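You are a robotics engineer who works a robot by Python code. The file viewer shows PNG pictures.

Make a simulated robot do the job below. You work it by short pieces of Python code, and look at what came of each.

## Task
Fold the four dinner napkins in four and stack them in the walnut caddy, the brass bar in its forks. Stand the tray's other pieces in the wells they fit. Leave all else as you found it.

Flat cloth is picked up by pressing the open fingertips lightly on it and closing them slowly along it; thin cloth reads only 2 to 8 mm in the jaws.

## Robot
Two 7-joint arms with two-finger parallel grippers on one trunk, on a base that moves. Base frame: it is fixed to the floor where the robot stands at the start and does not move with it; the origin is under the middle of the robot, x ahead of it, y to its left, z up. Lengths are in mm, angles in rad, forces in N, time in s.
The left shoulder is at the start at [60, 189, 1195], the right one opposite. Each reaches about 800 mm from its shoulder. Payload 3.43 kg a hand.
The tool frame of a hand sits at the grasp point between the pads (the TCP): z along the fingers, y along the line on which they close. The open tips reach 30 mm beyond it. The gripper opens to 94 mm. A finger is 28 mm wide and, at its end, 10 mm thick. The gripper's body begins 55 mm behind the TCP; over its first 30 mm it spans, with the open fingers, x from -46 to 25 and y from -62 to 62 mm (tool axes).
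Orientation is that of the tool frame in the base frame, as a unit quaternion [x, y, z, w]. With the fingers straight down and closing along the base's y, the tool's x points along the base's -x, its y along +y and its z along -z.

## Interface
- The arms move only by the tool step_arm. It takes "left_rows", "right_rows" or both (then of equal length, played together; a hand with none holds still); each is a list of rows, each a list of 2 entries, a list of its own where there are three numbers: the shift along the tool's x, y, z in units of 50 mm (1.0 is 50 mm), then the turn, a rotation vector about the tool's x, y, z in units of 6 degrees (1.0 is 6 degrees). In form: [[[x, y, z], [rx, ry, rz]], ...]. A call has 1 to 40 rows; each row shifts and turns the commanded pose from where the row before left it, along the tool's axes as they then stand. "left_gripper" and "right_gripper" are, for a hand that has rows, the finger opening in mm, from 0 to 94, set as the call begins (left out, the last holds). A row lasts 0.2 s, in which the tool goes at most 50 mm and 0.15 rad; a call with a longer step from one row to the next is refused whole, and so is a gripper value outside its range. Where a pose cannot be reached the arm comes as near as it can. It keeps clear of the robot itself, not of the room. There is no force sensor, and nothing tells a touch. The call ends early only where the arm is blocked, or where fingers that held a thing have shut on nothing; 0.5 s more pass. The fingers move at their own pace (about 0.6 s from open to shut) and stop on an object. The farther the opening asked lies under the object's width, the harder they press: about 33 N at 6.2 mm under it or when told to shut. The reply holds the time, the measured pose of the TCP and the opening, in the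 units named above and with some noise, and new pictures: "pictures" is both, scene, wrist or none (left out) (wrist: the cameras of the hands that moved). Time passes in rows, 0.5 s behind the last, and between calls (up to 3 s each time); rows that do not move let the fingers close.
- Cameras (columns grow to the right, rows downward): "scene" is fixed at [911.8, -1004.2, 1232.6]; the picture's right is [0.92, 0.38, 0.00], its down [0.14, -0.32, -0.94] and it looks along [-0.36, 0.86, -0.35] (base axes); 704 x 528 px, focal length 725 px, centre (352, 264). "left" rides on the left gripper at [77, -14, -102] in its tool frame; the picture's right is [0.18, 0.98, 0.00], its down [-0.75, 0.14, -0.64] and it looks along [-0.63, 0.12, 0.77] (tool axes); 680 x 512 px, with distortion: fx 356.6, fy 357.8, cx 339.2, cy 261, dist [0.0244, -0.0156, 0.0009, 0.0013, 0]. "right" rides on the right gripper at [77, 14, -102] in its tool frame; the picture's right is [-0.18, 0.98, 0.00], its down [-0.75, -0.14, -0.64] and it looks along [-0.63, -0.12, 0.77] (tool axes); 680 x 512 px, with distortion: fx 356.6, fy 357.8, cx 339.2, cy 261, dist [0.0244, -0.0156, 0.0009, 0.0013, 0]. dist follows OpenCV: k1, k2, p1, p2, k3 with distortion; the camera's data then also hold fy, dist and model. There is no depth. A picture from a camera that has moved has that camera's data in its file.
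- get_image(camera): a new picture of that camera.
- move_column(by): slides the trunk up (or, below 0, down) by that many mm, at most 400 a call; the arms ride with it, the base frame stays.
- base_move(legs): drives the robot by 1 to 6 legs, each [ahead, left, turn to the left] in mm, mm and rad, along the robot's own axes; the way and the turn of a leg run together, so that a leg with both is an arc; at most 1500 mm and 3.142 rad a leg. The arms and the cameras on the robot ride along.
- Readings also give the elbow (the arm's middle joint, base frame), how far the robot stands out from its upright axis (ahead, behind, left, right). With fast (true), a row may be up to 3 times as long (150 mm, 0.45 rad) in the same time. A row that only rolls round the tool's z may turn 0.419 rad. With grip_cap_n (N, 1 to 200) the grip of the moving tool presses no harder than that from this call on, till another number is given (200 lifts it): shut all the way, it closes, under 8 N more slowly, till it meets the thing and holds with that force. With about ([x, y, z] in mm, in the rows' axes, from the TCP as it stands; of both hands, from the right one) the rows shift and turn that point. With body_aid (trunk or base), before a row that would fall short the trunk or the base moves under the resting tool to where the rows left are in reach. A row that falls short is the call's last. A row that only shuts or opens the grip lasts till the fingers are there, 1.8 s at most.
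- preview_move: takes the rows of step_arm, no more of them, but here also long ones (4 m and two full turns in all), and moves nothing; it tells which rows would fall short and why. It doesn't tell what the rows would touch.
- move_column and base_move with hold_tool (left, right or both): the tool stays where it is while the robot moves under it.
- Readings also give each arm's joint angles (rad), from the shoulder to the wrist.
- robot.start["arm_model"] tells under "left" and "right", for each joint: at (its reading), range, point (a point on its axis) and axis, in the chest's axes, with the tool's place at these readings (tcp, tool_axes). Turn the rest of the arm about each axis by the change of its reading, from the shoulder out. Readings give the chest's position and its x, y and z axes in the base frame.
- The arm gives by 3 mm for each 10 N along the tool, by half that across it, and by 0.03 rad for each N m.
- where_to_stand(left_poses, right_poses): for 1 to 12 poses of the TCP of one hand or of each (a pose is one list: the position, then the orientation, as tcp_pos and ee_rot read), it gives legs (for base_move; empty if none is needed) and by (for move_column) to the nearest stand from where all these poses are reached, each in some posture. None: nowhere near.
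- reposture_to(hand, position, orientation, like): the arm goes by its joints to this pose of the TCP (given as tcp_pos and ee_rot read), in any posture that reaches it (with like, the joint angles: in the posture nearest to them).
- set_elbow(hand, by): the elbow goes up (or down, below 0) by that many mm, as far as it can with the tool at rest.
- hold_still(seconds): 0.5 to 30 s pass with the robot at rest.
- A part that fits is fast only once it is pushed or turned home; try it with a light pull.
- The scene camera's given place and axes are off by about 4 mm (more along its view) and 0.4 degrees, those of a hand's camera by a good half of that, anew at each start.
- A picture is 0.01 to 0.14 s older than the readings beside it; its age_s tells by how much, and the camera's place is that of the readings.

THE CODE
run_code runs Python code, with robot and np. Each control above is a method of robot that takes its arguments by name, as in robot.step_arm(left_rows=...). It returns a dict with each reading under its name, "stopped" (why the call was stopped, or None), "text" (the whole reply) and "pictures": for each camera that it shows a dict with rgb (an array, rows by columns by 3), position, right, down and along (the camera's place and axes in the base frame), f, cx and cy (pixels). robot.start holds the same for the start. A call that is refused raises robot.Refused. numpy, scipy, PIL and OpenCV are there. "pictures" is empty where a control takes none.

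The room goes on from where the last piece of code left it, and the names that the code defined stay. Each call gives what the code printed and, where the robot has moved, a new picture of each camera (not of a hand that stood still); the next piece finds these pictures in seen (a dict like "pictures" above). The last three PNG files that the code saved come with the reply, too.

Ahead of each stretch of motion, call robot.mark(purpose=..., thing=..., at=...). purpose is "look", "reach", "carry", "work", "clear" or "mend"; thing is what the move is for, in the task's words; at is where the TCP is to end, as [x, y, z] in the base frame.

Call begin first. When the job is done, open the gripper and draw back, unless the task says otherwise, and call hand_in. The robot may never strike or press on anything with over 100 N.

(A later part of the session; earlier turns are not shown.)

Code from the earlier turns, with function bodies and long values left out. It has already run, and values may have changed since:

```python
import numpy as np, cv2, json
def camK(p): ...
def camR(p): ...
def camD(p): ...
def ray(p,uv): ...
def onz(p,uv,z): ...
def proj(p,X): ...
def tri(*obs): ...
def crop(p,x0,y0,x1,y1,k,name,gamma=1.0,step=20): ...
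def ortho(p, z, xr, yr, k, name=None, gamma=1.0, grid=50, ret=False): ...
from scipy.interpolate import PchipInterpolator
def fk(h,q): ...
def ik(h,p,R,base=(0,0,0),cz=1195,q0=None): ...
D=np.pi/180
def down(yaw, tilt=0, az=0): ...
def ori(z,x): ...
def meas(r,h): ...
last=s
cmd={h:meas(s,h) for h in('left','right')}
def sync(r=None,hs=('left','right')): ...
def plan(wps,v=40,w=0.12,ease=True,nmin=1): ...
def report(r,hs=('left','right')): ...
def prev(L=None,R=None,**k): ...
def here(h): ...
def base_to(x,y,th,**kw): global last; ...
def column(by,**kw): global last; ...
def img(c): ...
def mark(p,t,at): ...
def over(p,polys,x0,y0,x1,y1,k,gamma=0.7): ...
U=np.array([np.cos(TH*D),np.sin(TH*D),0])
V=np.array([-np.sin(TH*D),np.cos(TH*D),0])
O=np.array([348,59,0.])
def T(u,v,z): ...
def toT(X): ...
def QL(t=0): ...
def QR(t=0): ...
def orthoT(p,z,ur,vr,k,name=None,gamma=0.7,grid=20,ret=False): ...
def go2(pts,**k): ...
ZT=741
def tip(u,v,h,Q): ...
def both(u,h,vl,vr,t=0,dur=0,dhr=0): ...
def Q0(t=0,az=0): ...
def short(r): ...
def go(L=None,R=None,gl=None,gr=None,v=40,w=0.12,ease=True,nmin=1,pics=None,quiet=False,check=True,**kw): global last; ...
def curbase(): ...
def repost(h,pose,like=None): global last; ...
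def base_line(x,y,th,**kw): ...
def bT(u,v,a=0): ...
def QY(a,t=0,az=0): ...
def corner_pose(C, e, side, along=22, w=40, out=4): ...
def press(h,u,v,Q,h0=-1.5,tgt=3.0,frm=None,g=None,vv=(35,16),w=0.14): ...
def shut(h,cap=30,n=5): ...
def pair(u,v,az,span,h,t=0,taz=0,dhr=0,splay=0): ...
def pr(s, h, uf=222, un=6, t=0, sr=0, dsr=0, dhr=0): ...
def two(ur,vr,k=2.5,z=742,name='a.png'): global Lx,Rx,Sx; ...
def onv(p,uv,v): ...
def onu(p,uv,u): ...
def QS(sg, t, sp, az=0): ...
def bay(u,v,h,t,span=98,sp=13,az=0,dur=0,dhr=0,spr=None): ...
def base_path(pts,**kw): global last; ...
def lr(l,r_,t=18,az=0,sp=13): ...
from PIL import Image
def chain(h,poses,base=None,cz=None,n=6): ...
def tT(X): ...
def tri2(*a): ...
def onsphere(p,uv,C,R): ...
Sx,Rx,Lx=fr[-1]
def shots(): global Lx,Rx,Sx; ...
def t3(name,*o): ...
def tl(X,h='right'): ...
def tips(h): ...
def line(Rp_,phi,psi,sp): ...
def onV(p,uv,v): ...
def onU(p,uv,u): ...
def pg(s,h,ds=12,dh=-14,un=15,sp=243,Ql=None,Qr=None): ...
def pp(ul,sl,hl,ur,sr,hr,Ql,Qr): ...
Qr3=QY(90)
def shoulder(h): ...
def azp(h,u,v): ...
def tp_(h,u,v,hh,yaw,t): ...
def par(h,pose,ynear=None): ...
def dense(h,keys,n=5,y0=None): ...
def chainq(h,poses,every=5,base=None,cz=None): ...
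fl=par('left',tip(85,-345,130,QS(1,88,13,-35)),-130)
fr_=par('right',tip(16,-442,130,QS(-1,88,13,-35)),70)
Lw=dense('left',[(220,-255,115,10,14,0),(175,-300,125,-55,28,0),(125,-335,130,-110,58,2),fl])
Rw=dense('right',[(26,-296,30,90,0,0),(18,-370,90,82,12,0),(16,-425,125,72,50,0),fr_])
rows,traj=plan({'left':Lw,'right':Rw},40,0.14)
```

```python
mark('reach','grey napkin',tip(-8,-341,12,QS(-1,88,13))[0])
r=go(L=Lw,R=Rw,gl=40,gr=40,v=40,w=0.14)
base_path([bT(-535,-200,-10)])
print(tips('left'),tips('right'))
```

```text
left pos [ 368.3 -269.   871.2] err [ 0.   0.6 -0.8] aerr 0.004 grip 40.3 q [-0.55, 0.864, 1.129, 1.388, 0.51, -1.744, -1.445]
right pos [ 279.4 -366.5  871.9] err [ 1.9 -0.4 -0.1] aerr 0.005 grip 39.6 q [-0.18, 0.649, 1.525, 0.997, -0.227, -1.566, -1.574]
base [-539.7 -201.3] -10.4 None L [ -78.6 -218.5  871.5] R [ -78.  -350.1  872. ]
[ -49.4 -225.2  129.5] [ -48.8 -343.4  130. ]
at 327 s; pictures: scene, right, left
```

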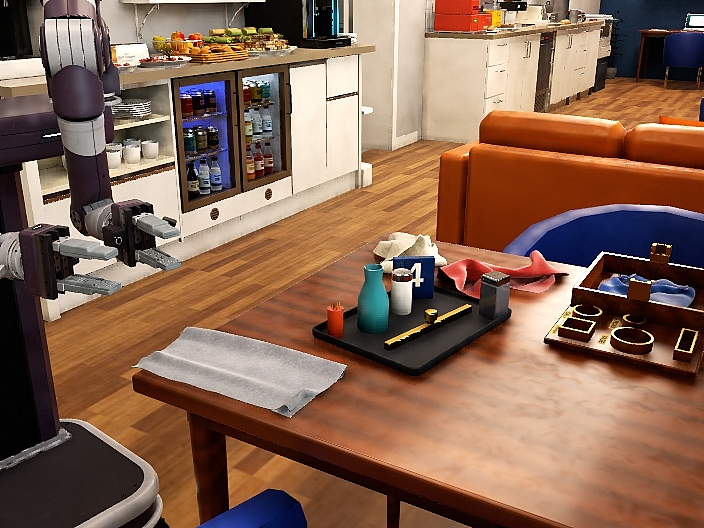

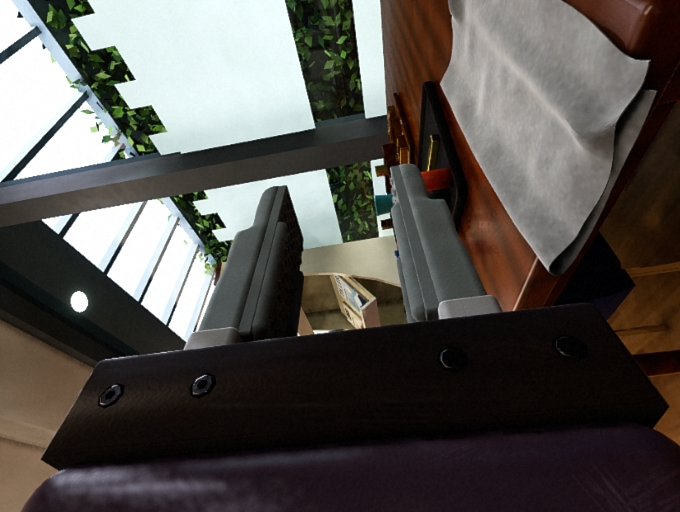

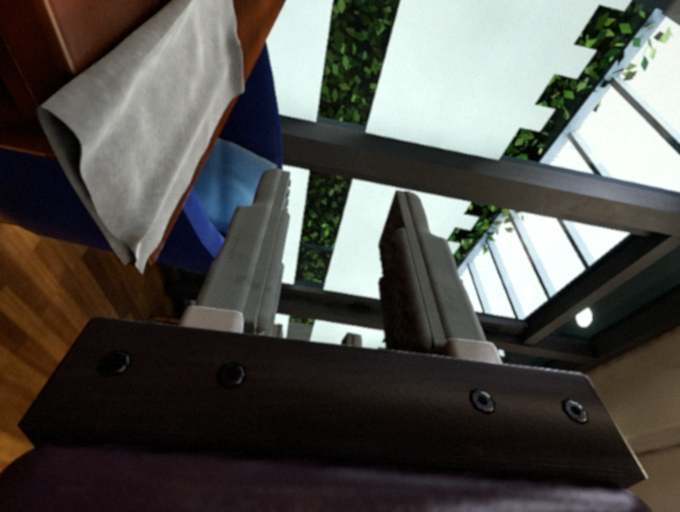

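```python
shots(); Sa,Ra,La=Sx,Rx,Lx
crop(Rx,520,20,680,300,4,'a.png',0.7,20);crop(Lx,20,80,180,290,5,'b.png',0.7,20)
for n,l,r_ in[('fold',(39,108),(553,274)),('upper',(141,273),(650,60)),('lower',(124,264),(657,91))]:
    X,e=tri((Lx,l),(Rx,r_)); print(n,tT(X),e)
print('edge R',[tT(onz(Rx,uv,741)) for uv in[(513,308),(535,262)]])
```

```text
fold [ -28.1 -223.6   -1.5] [0.2, 0.2]
upper [ -18.  -362.5   -0.5] [2.4, 2.4]
lower [ -20.8 -349.5   -7.8] [2.3, 2.3]
edge R [array([  -6.5, -137.1,    0. ]), array([  -8.7, -211.9,    0. ])]
at 327 s; pictures: a.png, b.png
```

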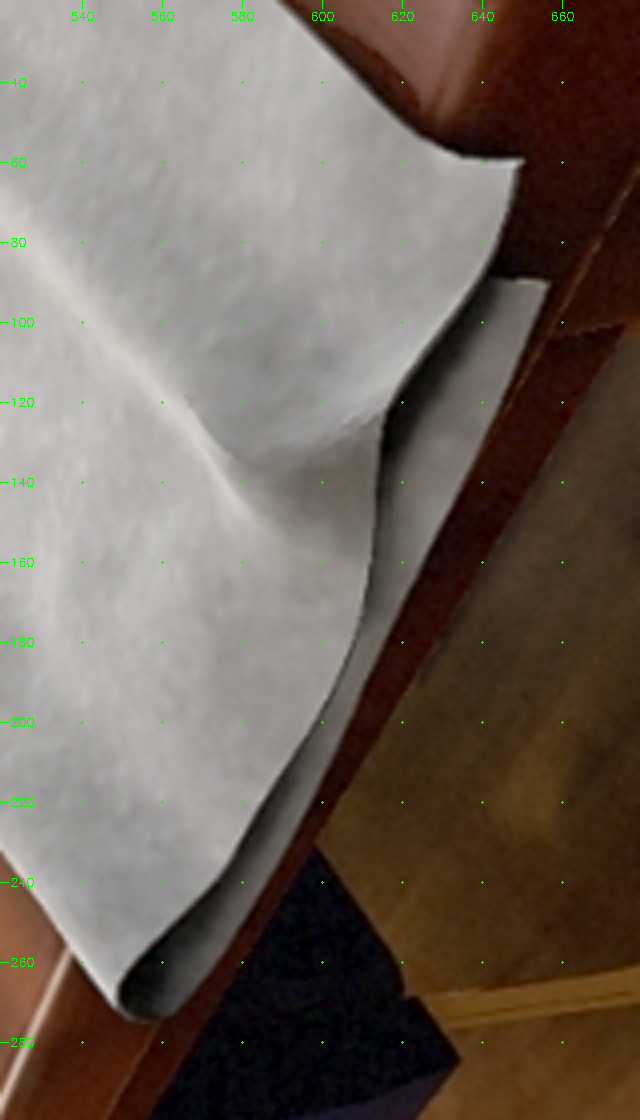

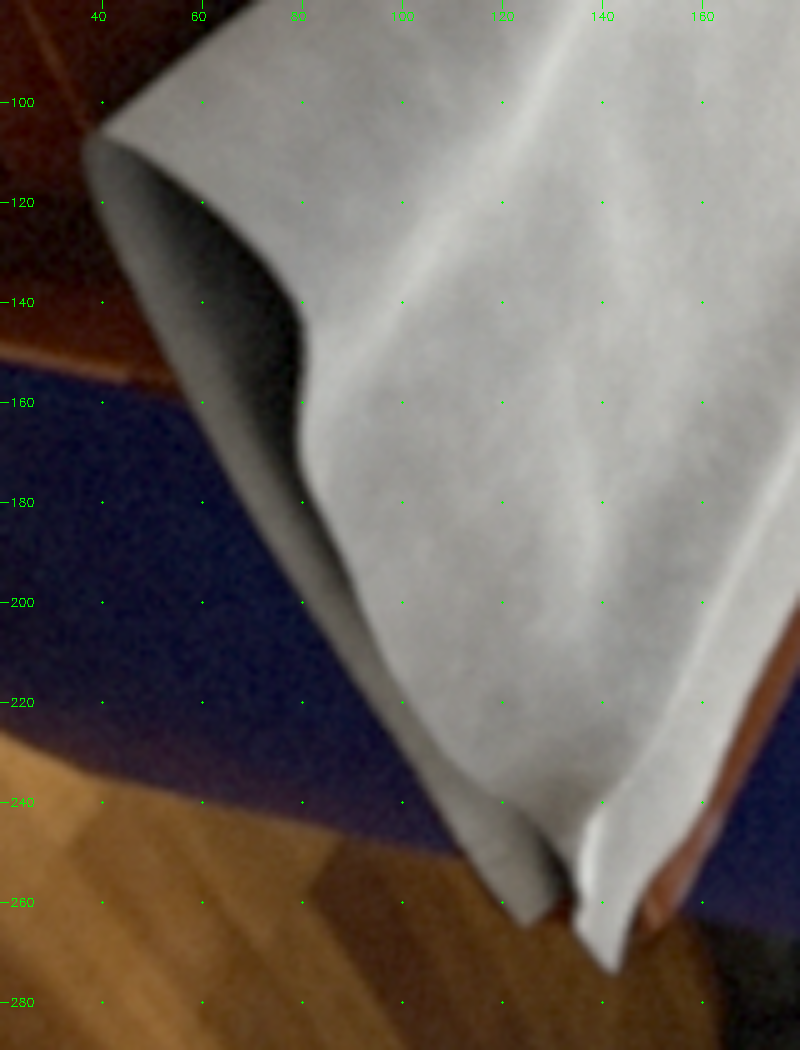

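```python
QfL,QfR=QS(1,88,13),QS(-1,88,13)
mark('reach','grey napkin',tip(-8,-338,4,QfR)[0])
r=go2([(tip(-50,-236,50,QfL),tip(-50,-340,50,QfR)),(tip(-42,-241,3,QfL),tip(-42,-339,3,QfR))],v=30)
shots()
crop(Rx,200,20,520,340,3,'a.png',0.6,20);crop(Lx,200,20,520,340,3,'b.png',0.6,20)
crop(Sx,60,290,260,420,6,'c.png',0.7,20)
```

```text
left pos [ 245.3 -163.6  744.5] err [-0.2 -0.3 -0.5] aerr 0.002 grip 40.3 q [-0.581, 1.429, 0.941, 0.918, 0.536, -1.663, -1.487]
right pos [ 230.1 -273.3  744.3] err [-0.1  0.5 -0.7] aerr 0.005 grip 39.6 q [-0.197, 1.349, 1.218, 0.602, -0.208, -1.564, -1.574]
at 328 s; pictures: scene, right, left, a.png, b.png, c.png
```

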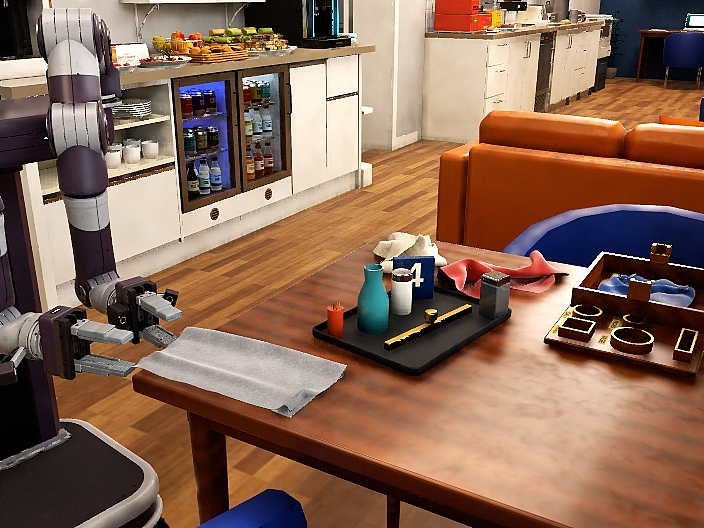

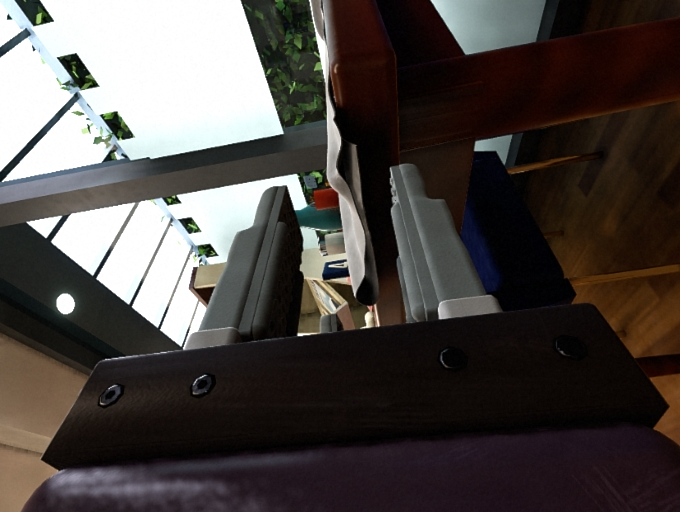

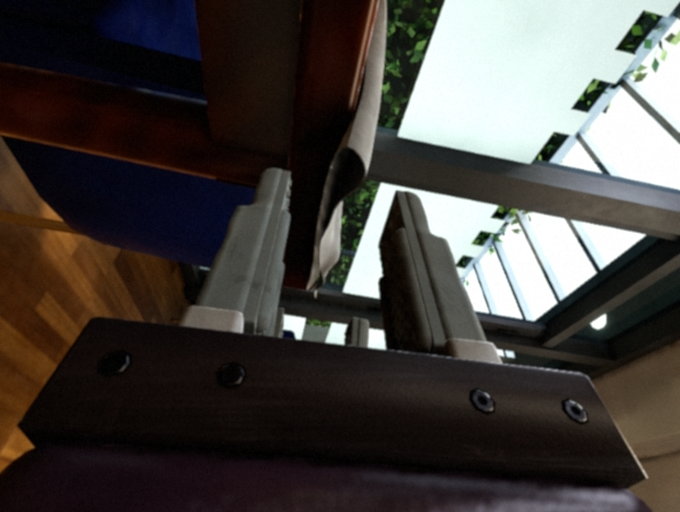

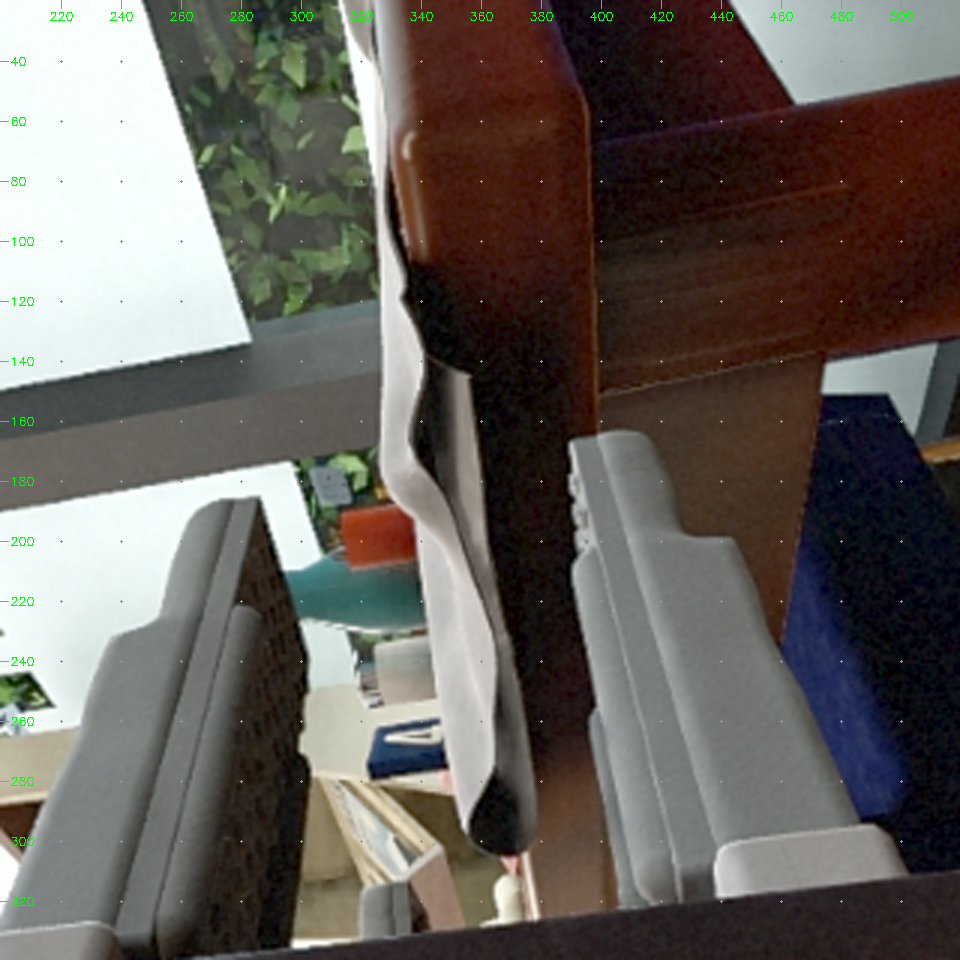

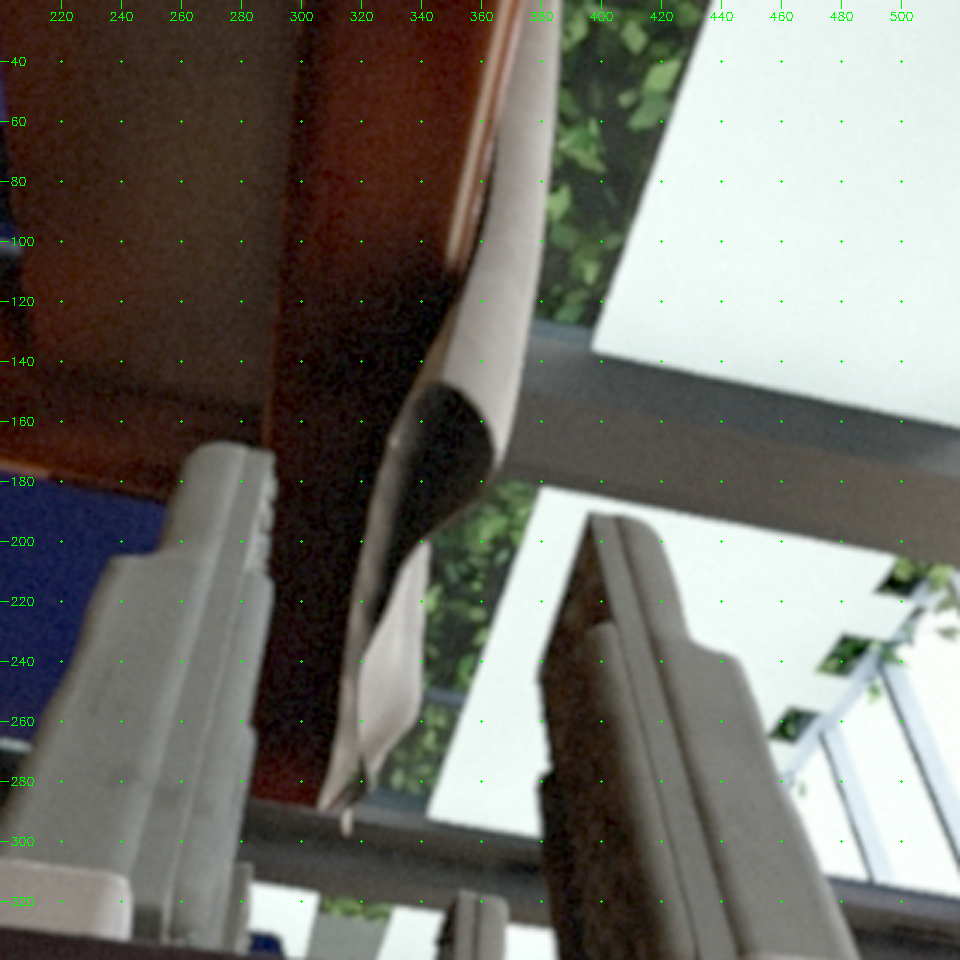

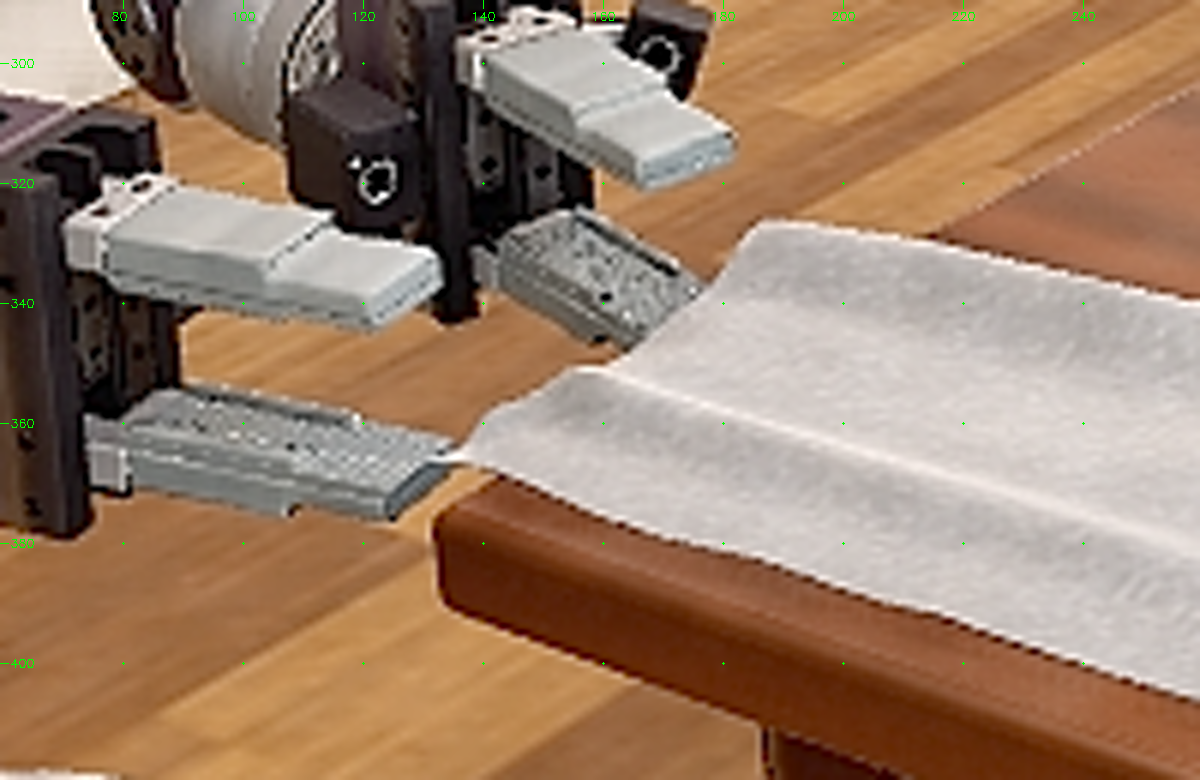

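```python
def t2(n,*o): X,e=tri(*o); print(n,tT(X),e); return X
t2('R lower',(Ra,(657,91)),(Rx,(357,145)))
t2('R upper',(Ra,(650,60)),(Rx,(333,119)))
t2('R fold',(Ra,(553,274)),(Rx,(366,305)))
t2('R tablecorner',(Ra,(630,48)),(Rx,(335,65)))
t2('L fold',(La,(39,108)),(Lx,(350,148)))
t2('L lower',(La,(124,264)),(Lx,(306,289)))
def plane_n(p,a,b):
    o,d1=ray(p,a); _,d2=ray(p,b); n=np.cross(d1,d2); return o,n/np.linalg.norm(n)
def line_at(obs,v):
    M=[V];b=[v+O@V]
    for p,a,c in obs: o,n=plane_n(p,a,c); M.append(n); b.append(n@o)
    return tT(np.linalg.solve(np.array(M),b))
print('R lower table edge',line_at([(Ra,(676,68),(601,233)),(Rx,(396,60),(399,150))],-340))
Image.fromarray((255*(np.hstack([La['rgb'][:300,:300],Lx['rgb'][:300,150:450]])/255.)**0.5).astype(np.uint8)).resize((1800,900),Image.BICUBIC).save('a.png')
```

```text
R lower [ -20.9 -350.   -10.3] [1.2, 1.2]
R upper [ -19.  -363.4   -2.3] [1.0, 1.0]
R fold [ -29.7 -228.5    1. ] [1.0, 1.0]
R tablecorner [  -0.3 -367.6   -5.5] [8.3, 8.3]
L fold [ -33.3 -219.6    2.9] [0.1, 0.1]
L lower [ -22.8 -342.8   -2.6] [0.4, 0.4]
R lower table edge [  -3.9 -340.   -30.7]
at 328 s; pictures: a.png
```

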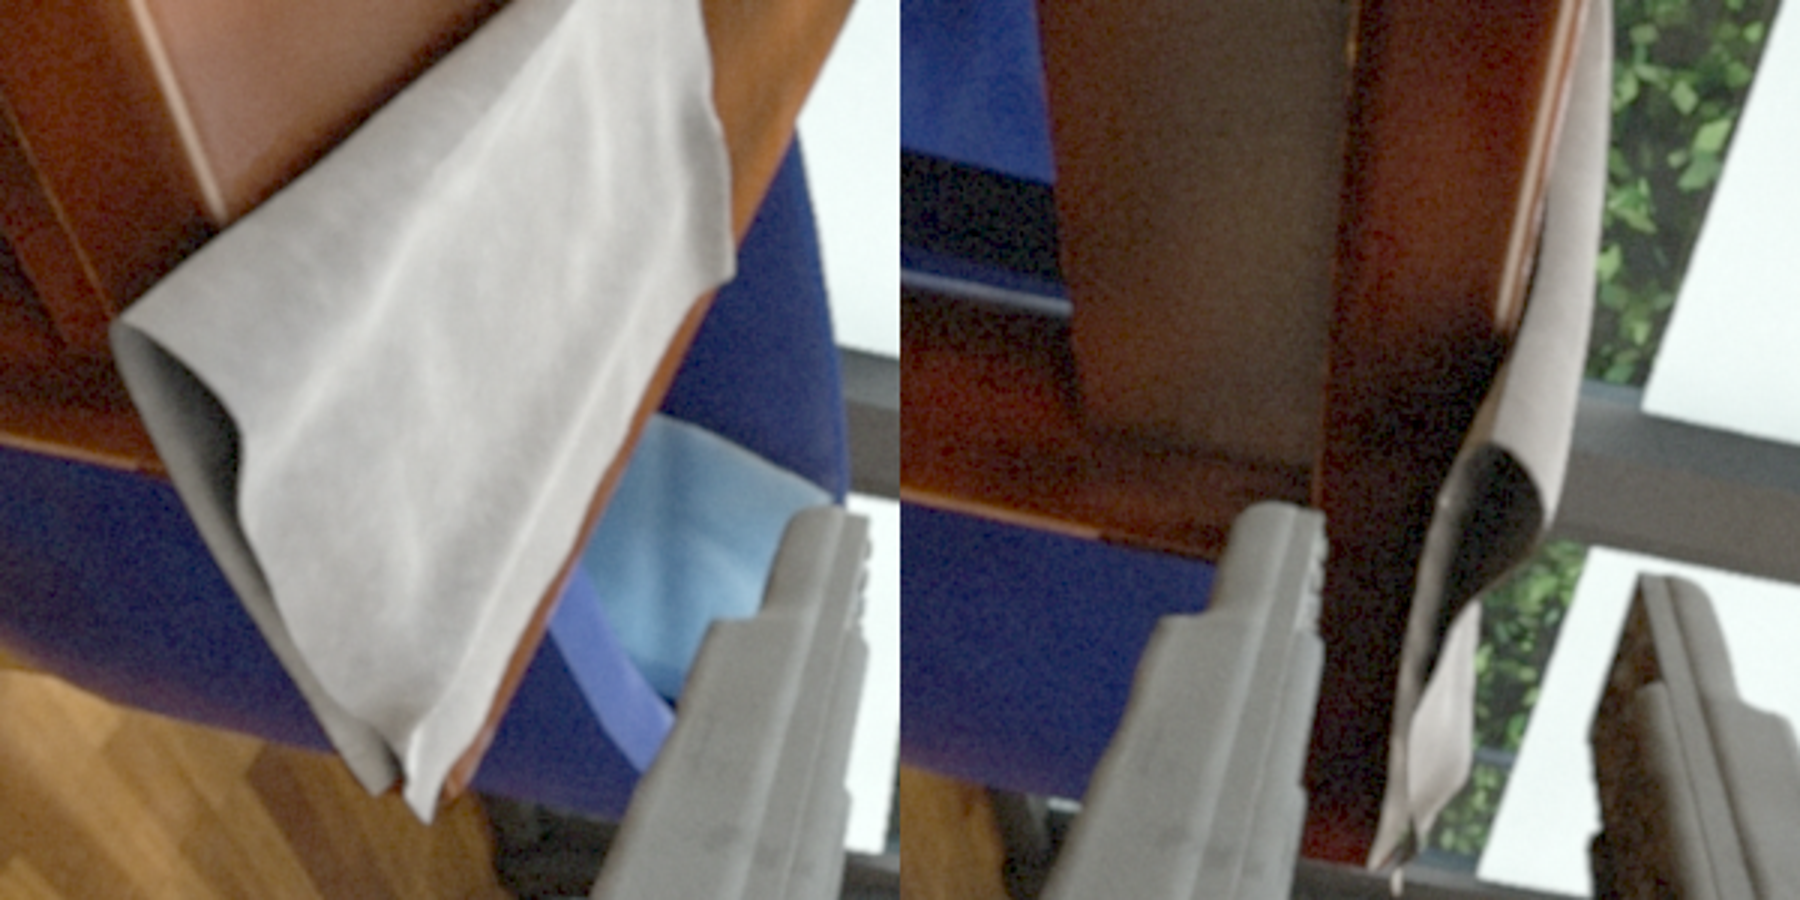

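```python
eL=line_at([(La,(2,60),(35,105)),(Lx,(302,2),(289,165))],-237); print('L edge',eL)
uL=min(eL[0],-4)-6.5; uR=-10.5
mark('reach','grey napkin',tip(uR,-336,9,QfR)[0])
r=go2([(tip(uL,-237,4,QfL),tip(uR,-336,3,QfR)),(tip(uL,-237,8,QfL),tip(uR,-336,10,QfR))],v=12,quiet=True)
r=go(L=here('left'),R=here('right'),gl=0,gr=28,nmin=4,ease=False,grip_cap_n=20,check=False)
r=go(L=[tip(uL-16,-237,7,QfL)],v=10)
shots()
crop(Rx,200,20,520,340,3,'a.png',0.6,20);crop(Lx,200,20,520,340,3,'b.png',0.6,20)
crop(Sx,60,290,360,430,4,'c.png',0.7,20)
```

```text
L edge [  -6.4 -237.   -23.3]
left pos [ 274.6 -163.1  749.5] err [-0.2  0.2 -0.5] aerr 0.004 grip 2.2 q [-0.49, 1.426, 0.906, 0.902, 0.443, -1.628, -1.522]
right pos [ 261.7 -275.   751.3] err [-0.1  0.1 -0.7] aerr 0.008 grip 27.8 q [-0.206, 1.346, 1.155, 0.586, -0.201, -1.48, -1.557]
left pos [ 259.1 -161.2  748.2] err [ 0.1 -0.  -0.8] aerr 0.004 grip 2.2 q [-0.531, 1.422, 0.93, 0.916, 0.485, -1.655, -1.503]
at 333 s; pictures: scene, right, left, a.png, b.png, c.png
```

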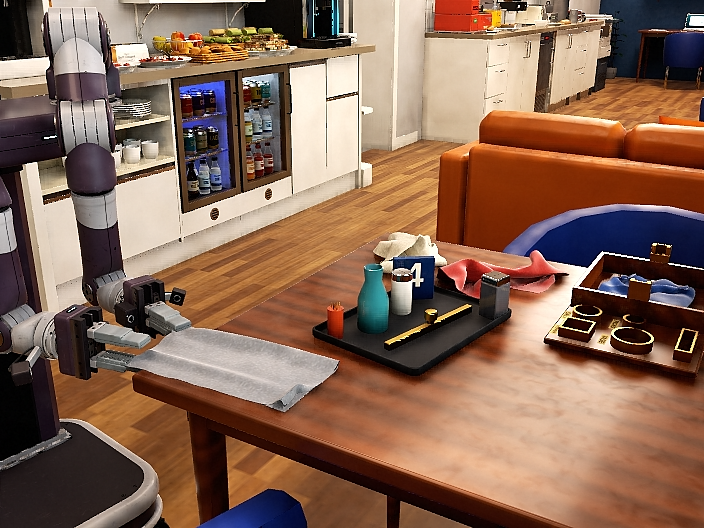

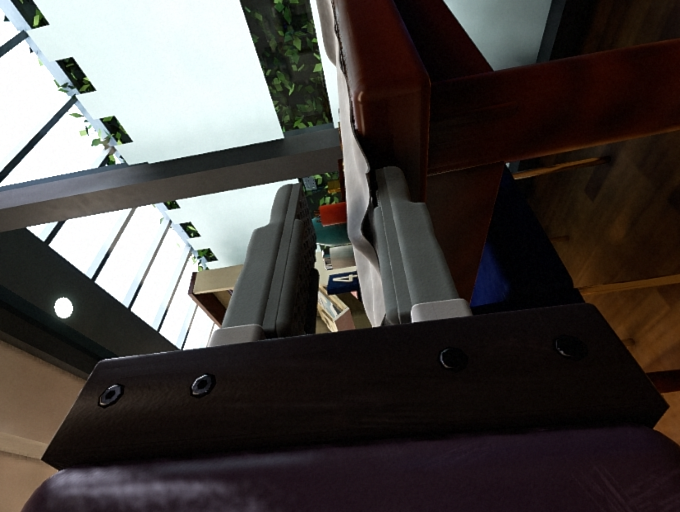

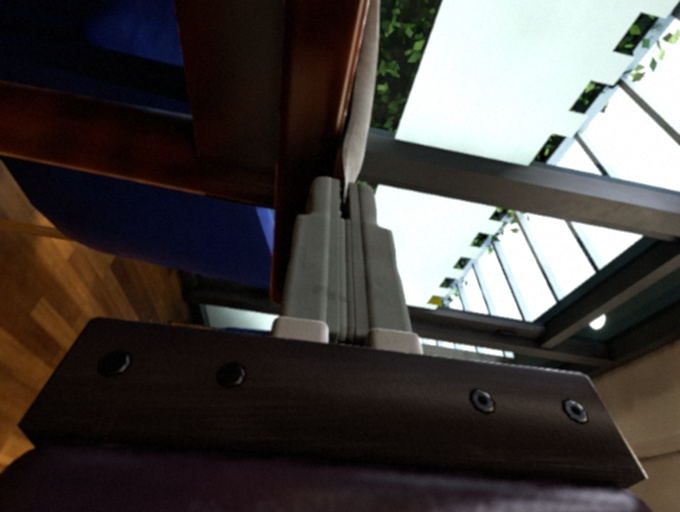

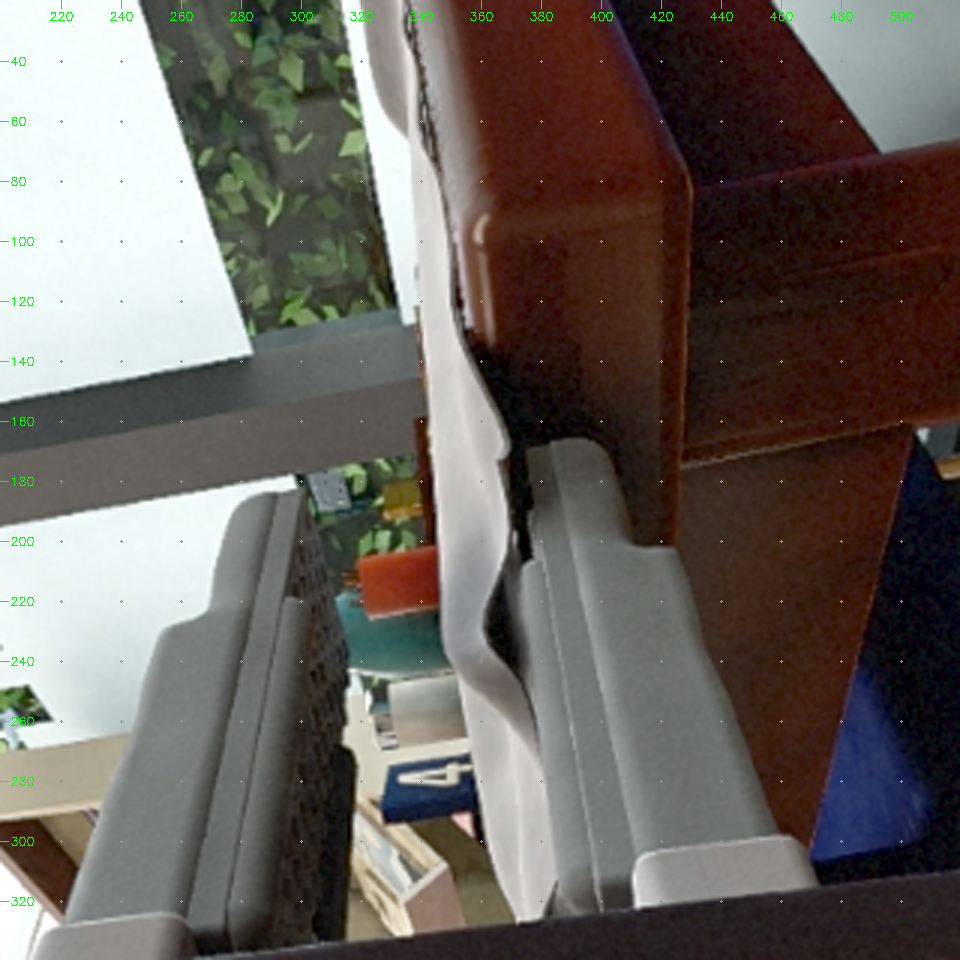

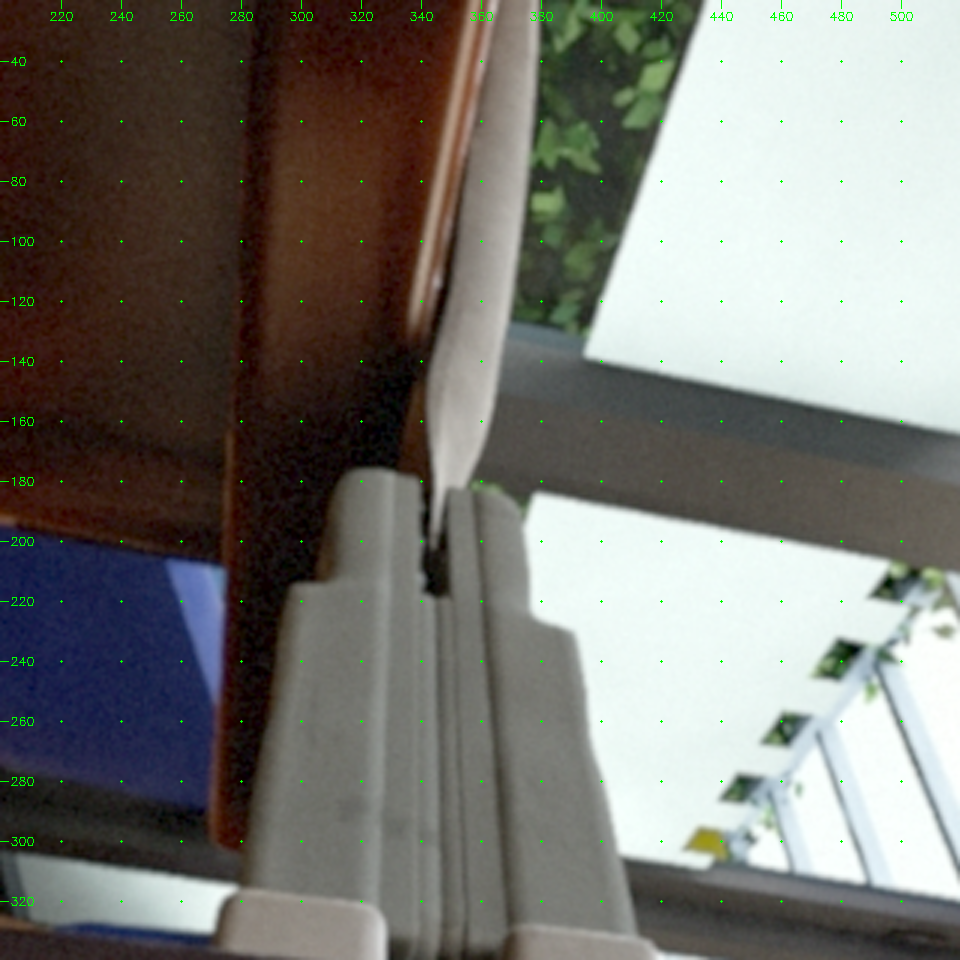

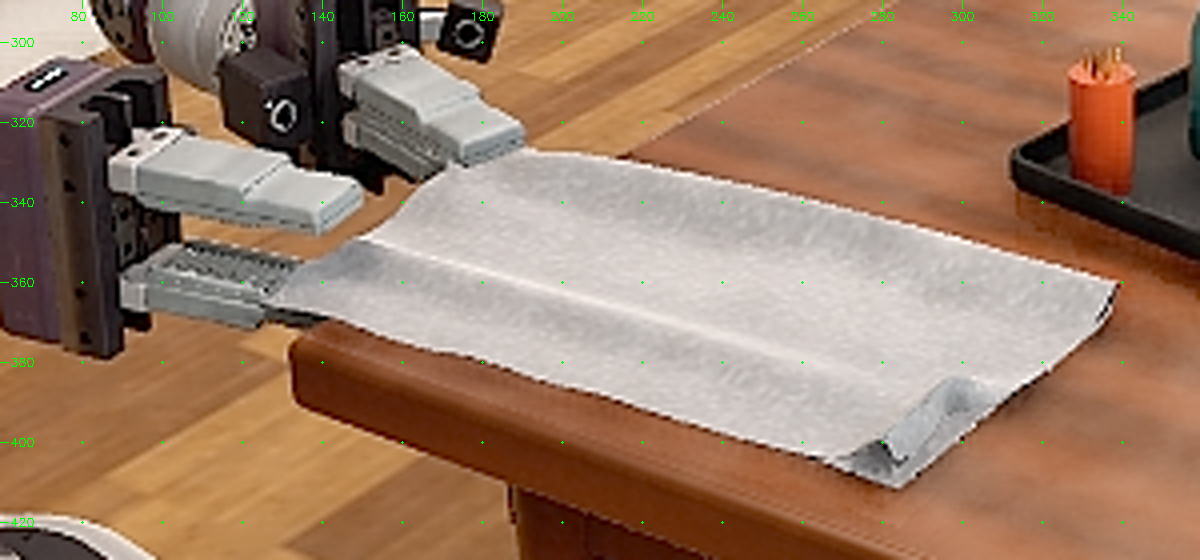

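```python
r=shut('right',20,4)
shots()
print('far fold',tT(onz(Sx,(338,361),748)),'far open',tT(onz(Sx,(284,411),743)))
def strip(u,v,h,t,phi,off,span,az=None,sp=None,w=1.0,az0=0,sp0=13):
    # mid tips at (u,v,h); left hand sits 'off' further from the cloth; w blends to the in-plane wrist
    def tps(a):
        d=np.array([-np.sin(a*D),np.cos(a*D),0])*span/2; f=np.array([np.cos(a*D)*np.cos(phi*D),np.sin(a*D)*np.cos(phi*D),-np.sin(phi*D)])*off/2
        c=np.array([u,v,h],float); return c+d-f,c-d+f
    a=az0
    for i in range(3):
        l,r_=tps(a); al,ar=azp('left',*l[:2]),azp('right',*r_[:2])
        a=(1-w)*az0+w*(al+ar)/2; s=(1-w)*sp0+w*np.degrees(np.arctan(np.sin(t*D)*np.tan((ar-al)/2*D)))
    l,r_=tps(a); return tip(*l,QS(1,t,s,a)),tip(*r_,QS(-1,t,s,a))
def strip_path(keys,off,span,n=5):
    k=np.array(keys,float); f=PchipInterpolator(np.arange(len(k)),k); out=[]
    for s in np.linspace(0,len(k)-1,n*(len(k)-1)+1)[1:]:
        u,v,h,t,phi,w,az0=f(s); out.append(strip(u,v,h,t,phi,off,span,w=w,az0=az0))
    return out
print(tips('left'),tips('right'))
keys=[(-20,-286.5,8.5,88,0,0,0),(-15,-286,70,76,45,0.3,0),(-15,-280,160,58,85,1,0),(-40,-255,255,30,90,1,-8),(-90,-150,332,18,90,0,-18)]
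pts=strip_path(keys,18.5,97)
chainq('left',[a for a,b in pts]);chainq('right',[b for a,b in pts])
rows,traj=plan({'left':[a for a,b in pts],'right':[b for a,b in pts]},32,0.12)
print(len(rows['left']),robot.preview_move(left_rows=rows['left'],right_rows=rows['right'])['text'])
```

```text
right pos [ 261.8 -274.9  751.9] err [-0.   0.2 -0.1] aerr 0.003 grip 2.2 q [-0.206, 1.344, 1.155, 0.586, -0.201, -1.482, -1.552]
far fold [ 229.1 -208.1    7. ] far open [ 234.4 -345.6    2. ]
[ -28.9 -237.     7. ] [ -10.5 -336.    10. ]
left 4 0.0 [-0.42, 0.92, 1.03, 1.33, 0.29, -1.47, -1.47]
left 9 0.0 [-0.26, 0.41, 0.88, 1.76, -0.0, -0.94, -1.42]
left 14 0.0 [-0.23, 0.13, 0.51, 1.87, 0.0, 0.08, -1.31]
left 19 0.0 [0.16, -0.03, 0.41, 1.83, 0.46, 0.75, -2.22]
right 4 0.0 [-0.24, 0.86, 1.3, 0.93, -0.14, -1.28, -1.5]
right 9 0.0 [-0.32, 0.29, 1.22, 1.41, -0.0, -0.81, -1.42]
right 14 0.0 [-0.38, 0.1, 0.77, 1.58, 0.01, 0.15, -1.32]
right 19 0.0 [-0.67, 0.03, 0.61, 1.53, -0.1, 0.59, -0.73]
16 every row is in reach
at 335 s; pictures: scene, right
```

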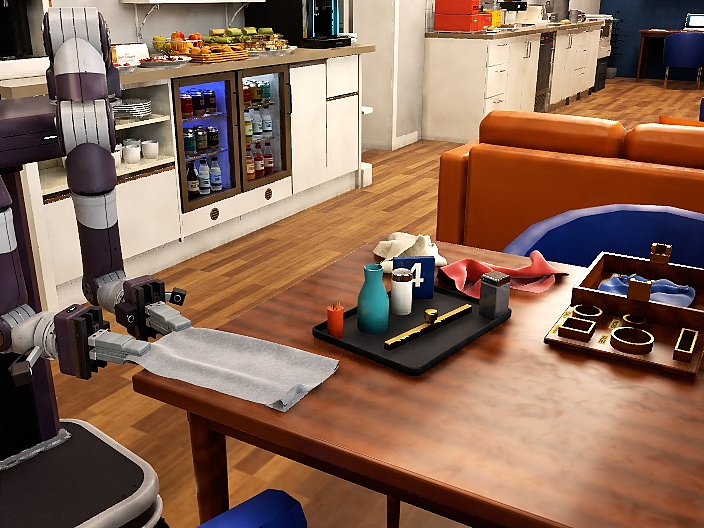

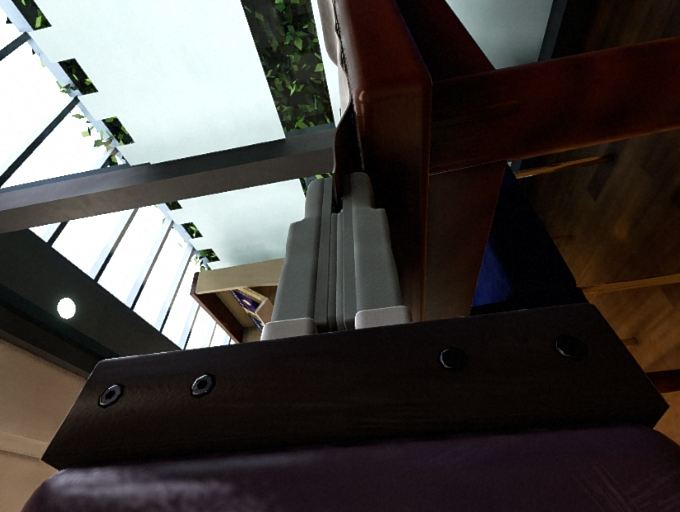

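```python
mark('carry','grey napkin',T(430,228,ZT+360))
r=go2(pts,v=30,w=0.11)
shots(); crop(Sx,60,60,360,430,2.5,'c.png',0.7,20)
Image.fromarray(np.hstack([Lx['rgb'],Rx['rgb']])).save('b.png')
```

```text
left pos [ 254.3  -23.1 1110.5] err [-0.   0.5  0.4] aerr 0.004 grip 2.2 q [0.157, -0.058, 0.456, 1.845, 0.48, 0.719, -2.236]
right pos [ 206.6 -122.5 1091.6] err [0.5 0.6 0. ] aerr 0.005 grip 2.2 q [-0.667, -0.012, 0.691, 1.511, -0.113, 0.569, -0.723]
at 340 s; pictures: scene, right, left, c.png, b.png
```

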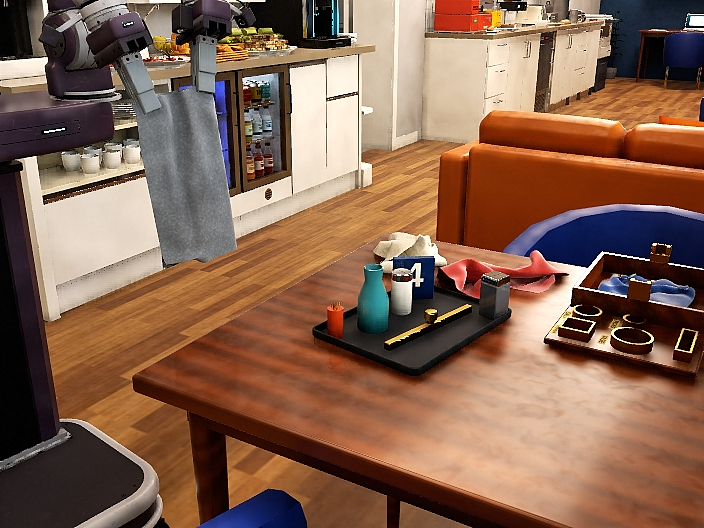

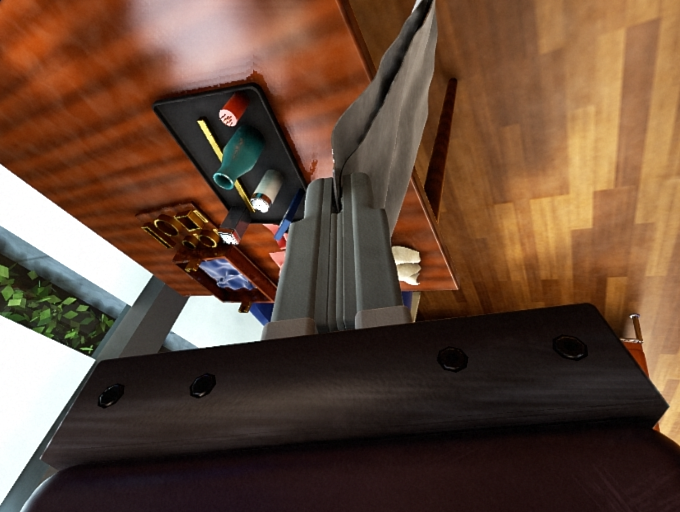

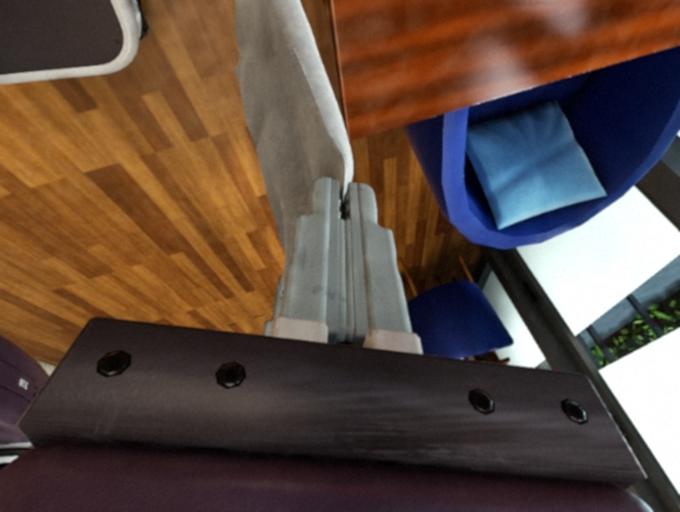

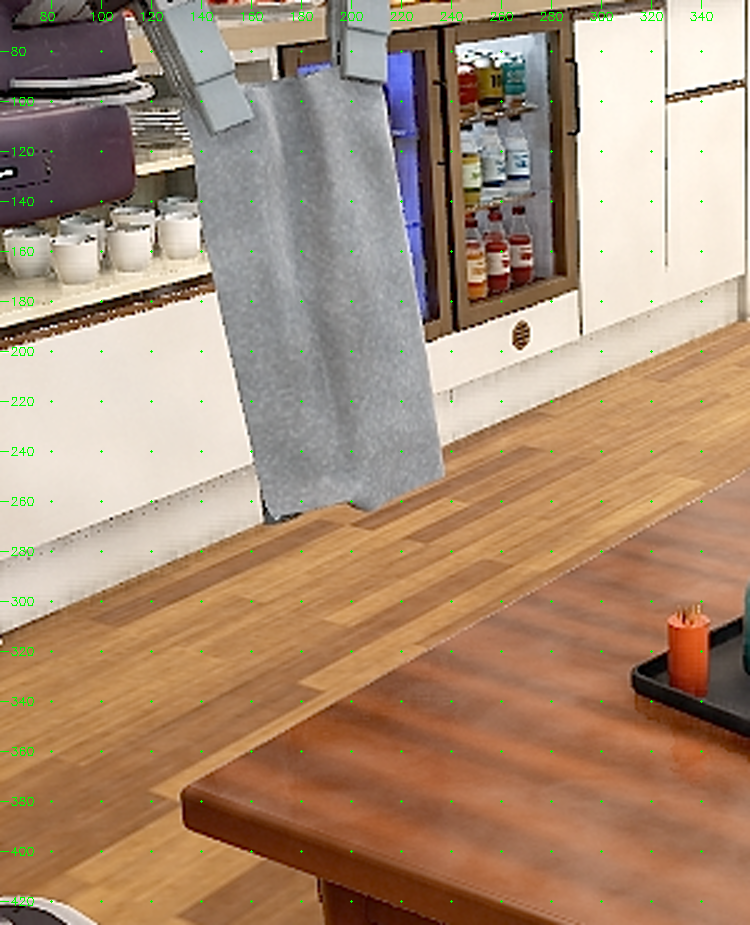

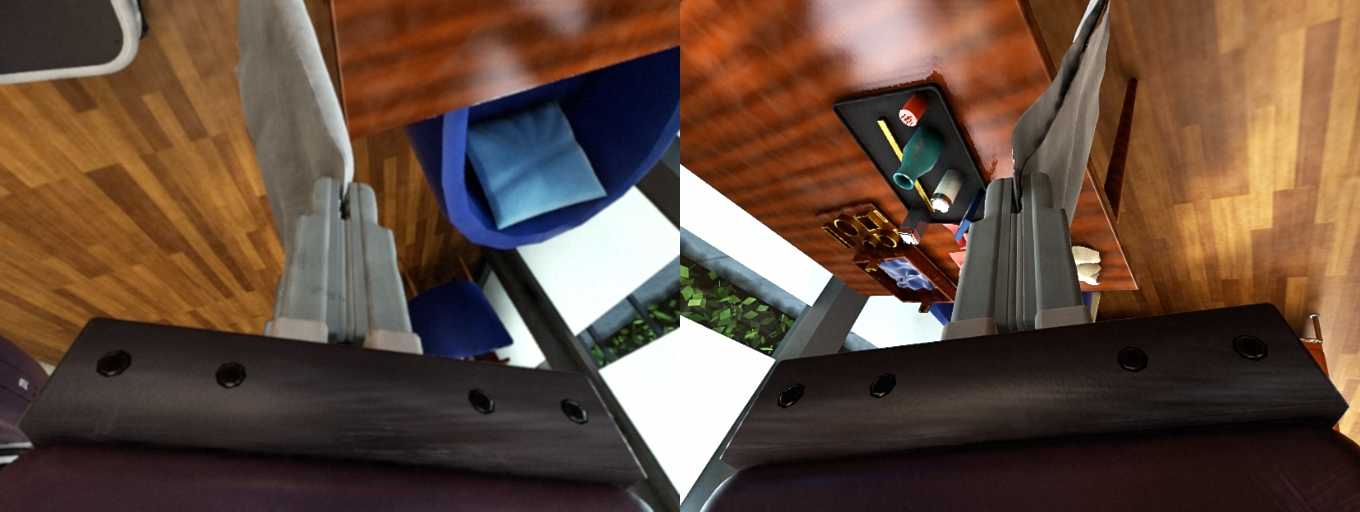

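```python
base_path([bT(-340,28,8)])
shots(); Sw,Rw_,Lw_=Sx,Rx,Lx
base_path([bT(20,32,8)])
print(tips('left'),tips('right'))
Image.fromarray(np.hstack([Lw_['rgb'],Rw_['rgb']])).save('b.png')
```

```text
base [-337.4   29.9] 8.5 None L [  60.4  275.6 1109.4] R [  60.9  165.4 1091. ]
base [15.4 34. ] 7.7 None L [ 418.7  272.5 1110.1] R [ 418.5  162.5 1092. ]
[427.8 265.8 341.3] [427.6 169.2 323.2]
at 347 s; pictures: scene, right, left, b.png
```

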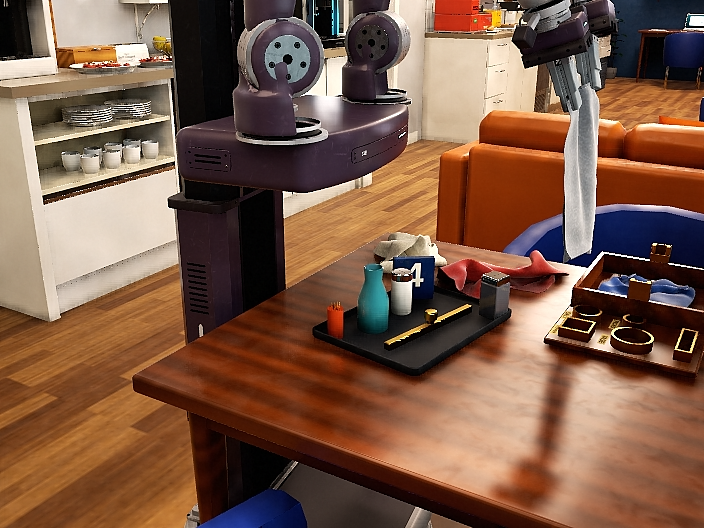

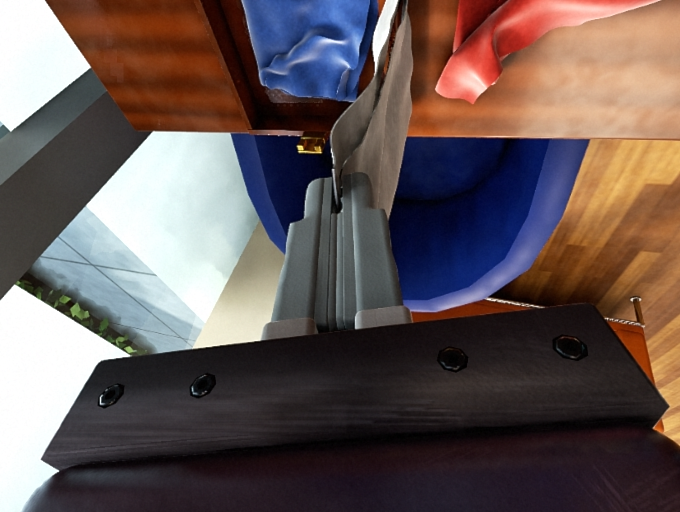

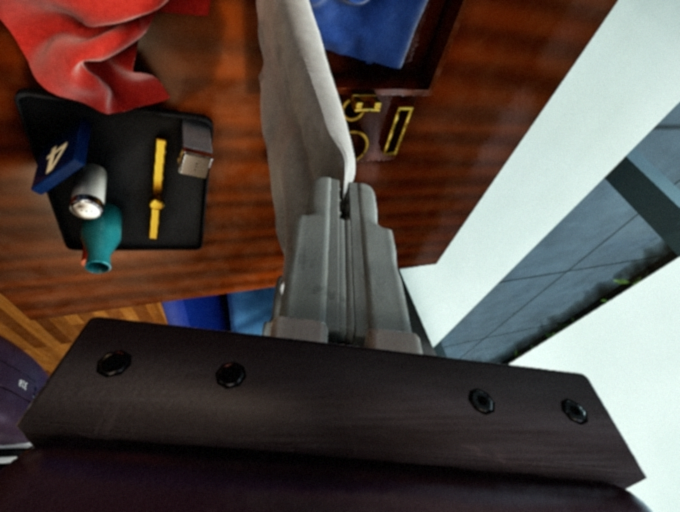

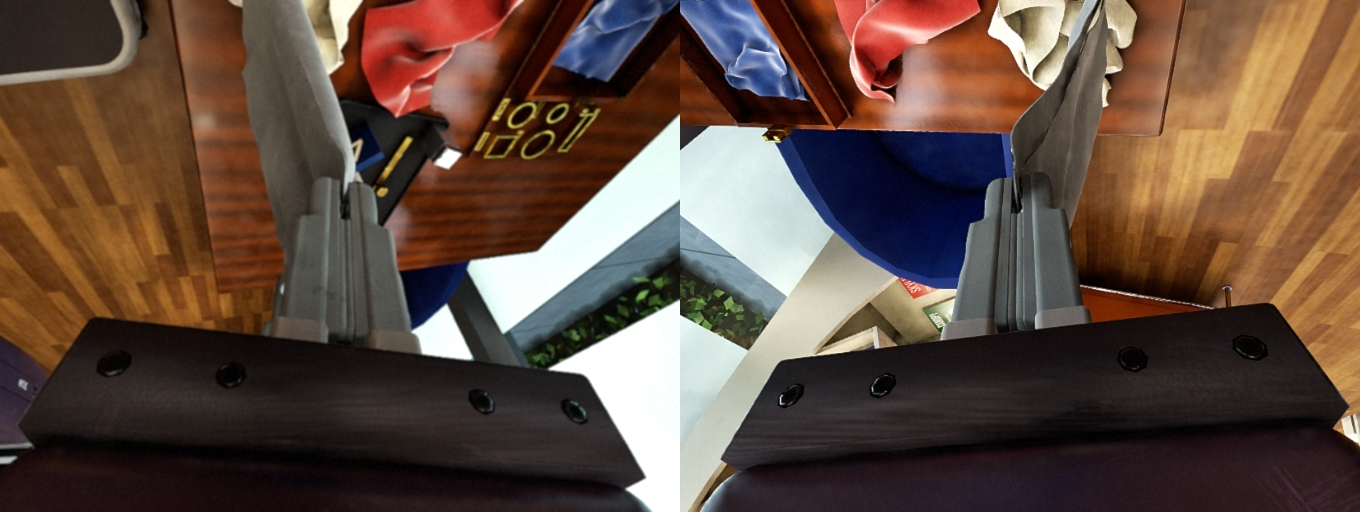

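```python
shots()
crop(Sx,540,200,704,330,8,'a.png',0.8,10)
a=orthoT(Lx,786,(440,700),(110,370),2.8,None,0.6,20,True);b=orthoT(Rx,786,(440,700),(110,370),2.8,None,0.6,20,True)
Image.fromarray(np.hstack([a,b])).save('b.png')
print([tT(onV(Sx,uv,v)) for uv,v in[((566,262),145),((570,258),145),((590,253),288)]])
```

```text
[array([445.1, 145. ,  82.3]), array([450.7, 145. ,  90.2]), array([452.2, 288. ,  54.8])]
at 350 s; pictures: a.png, b.png
```

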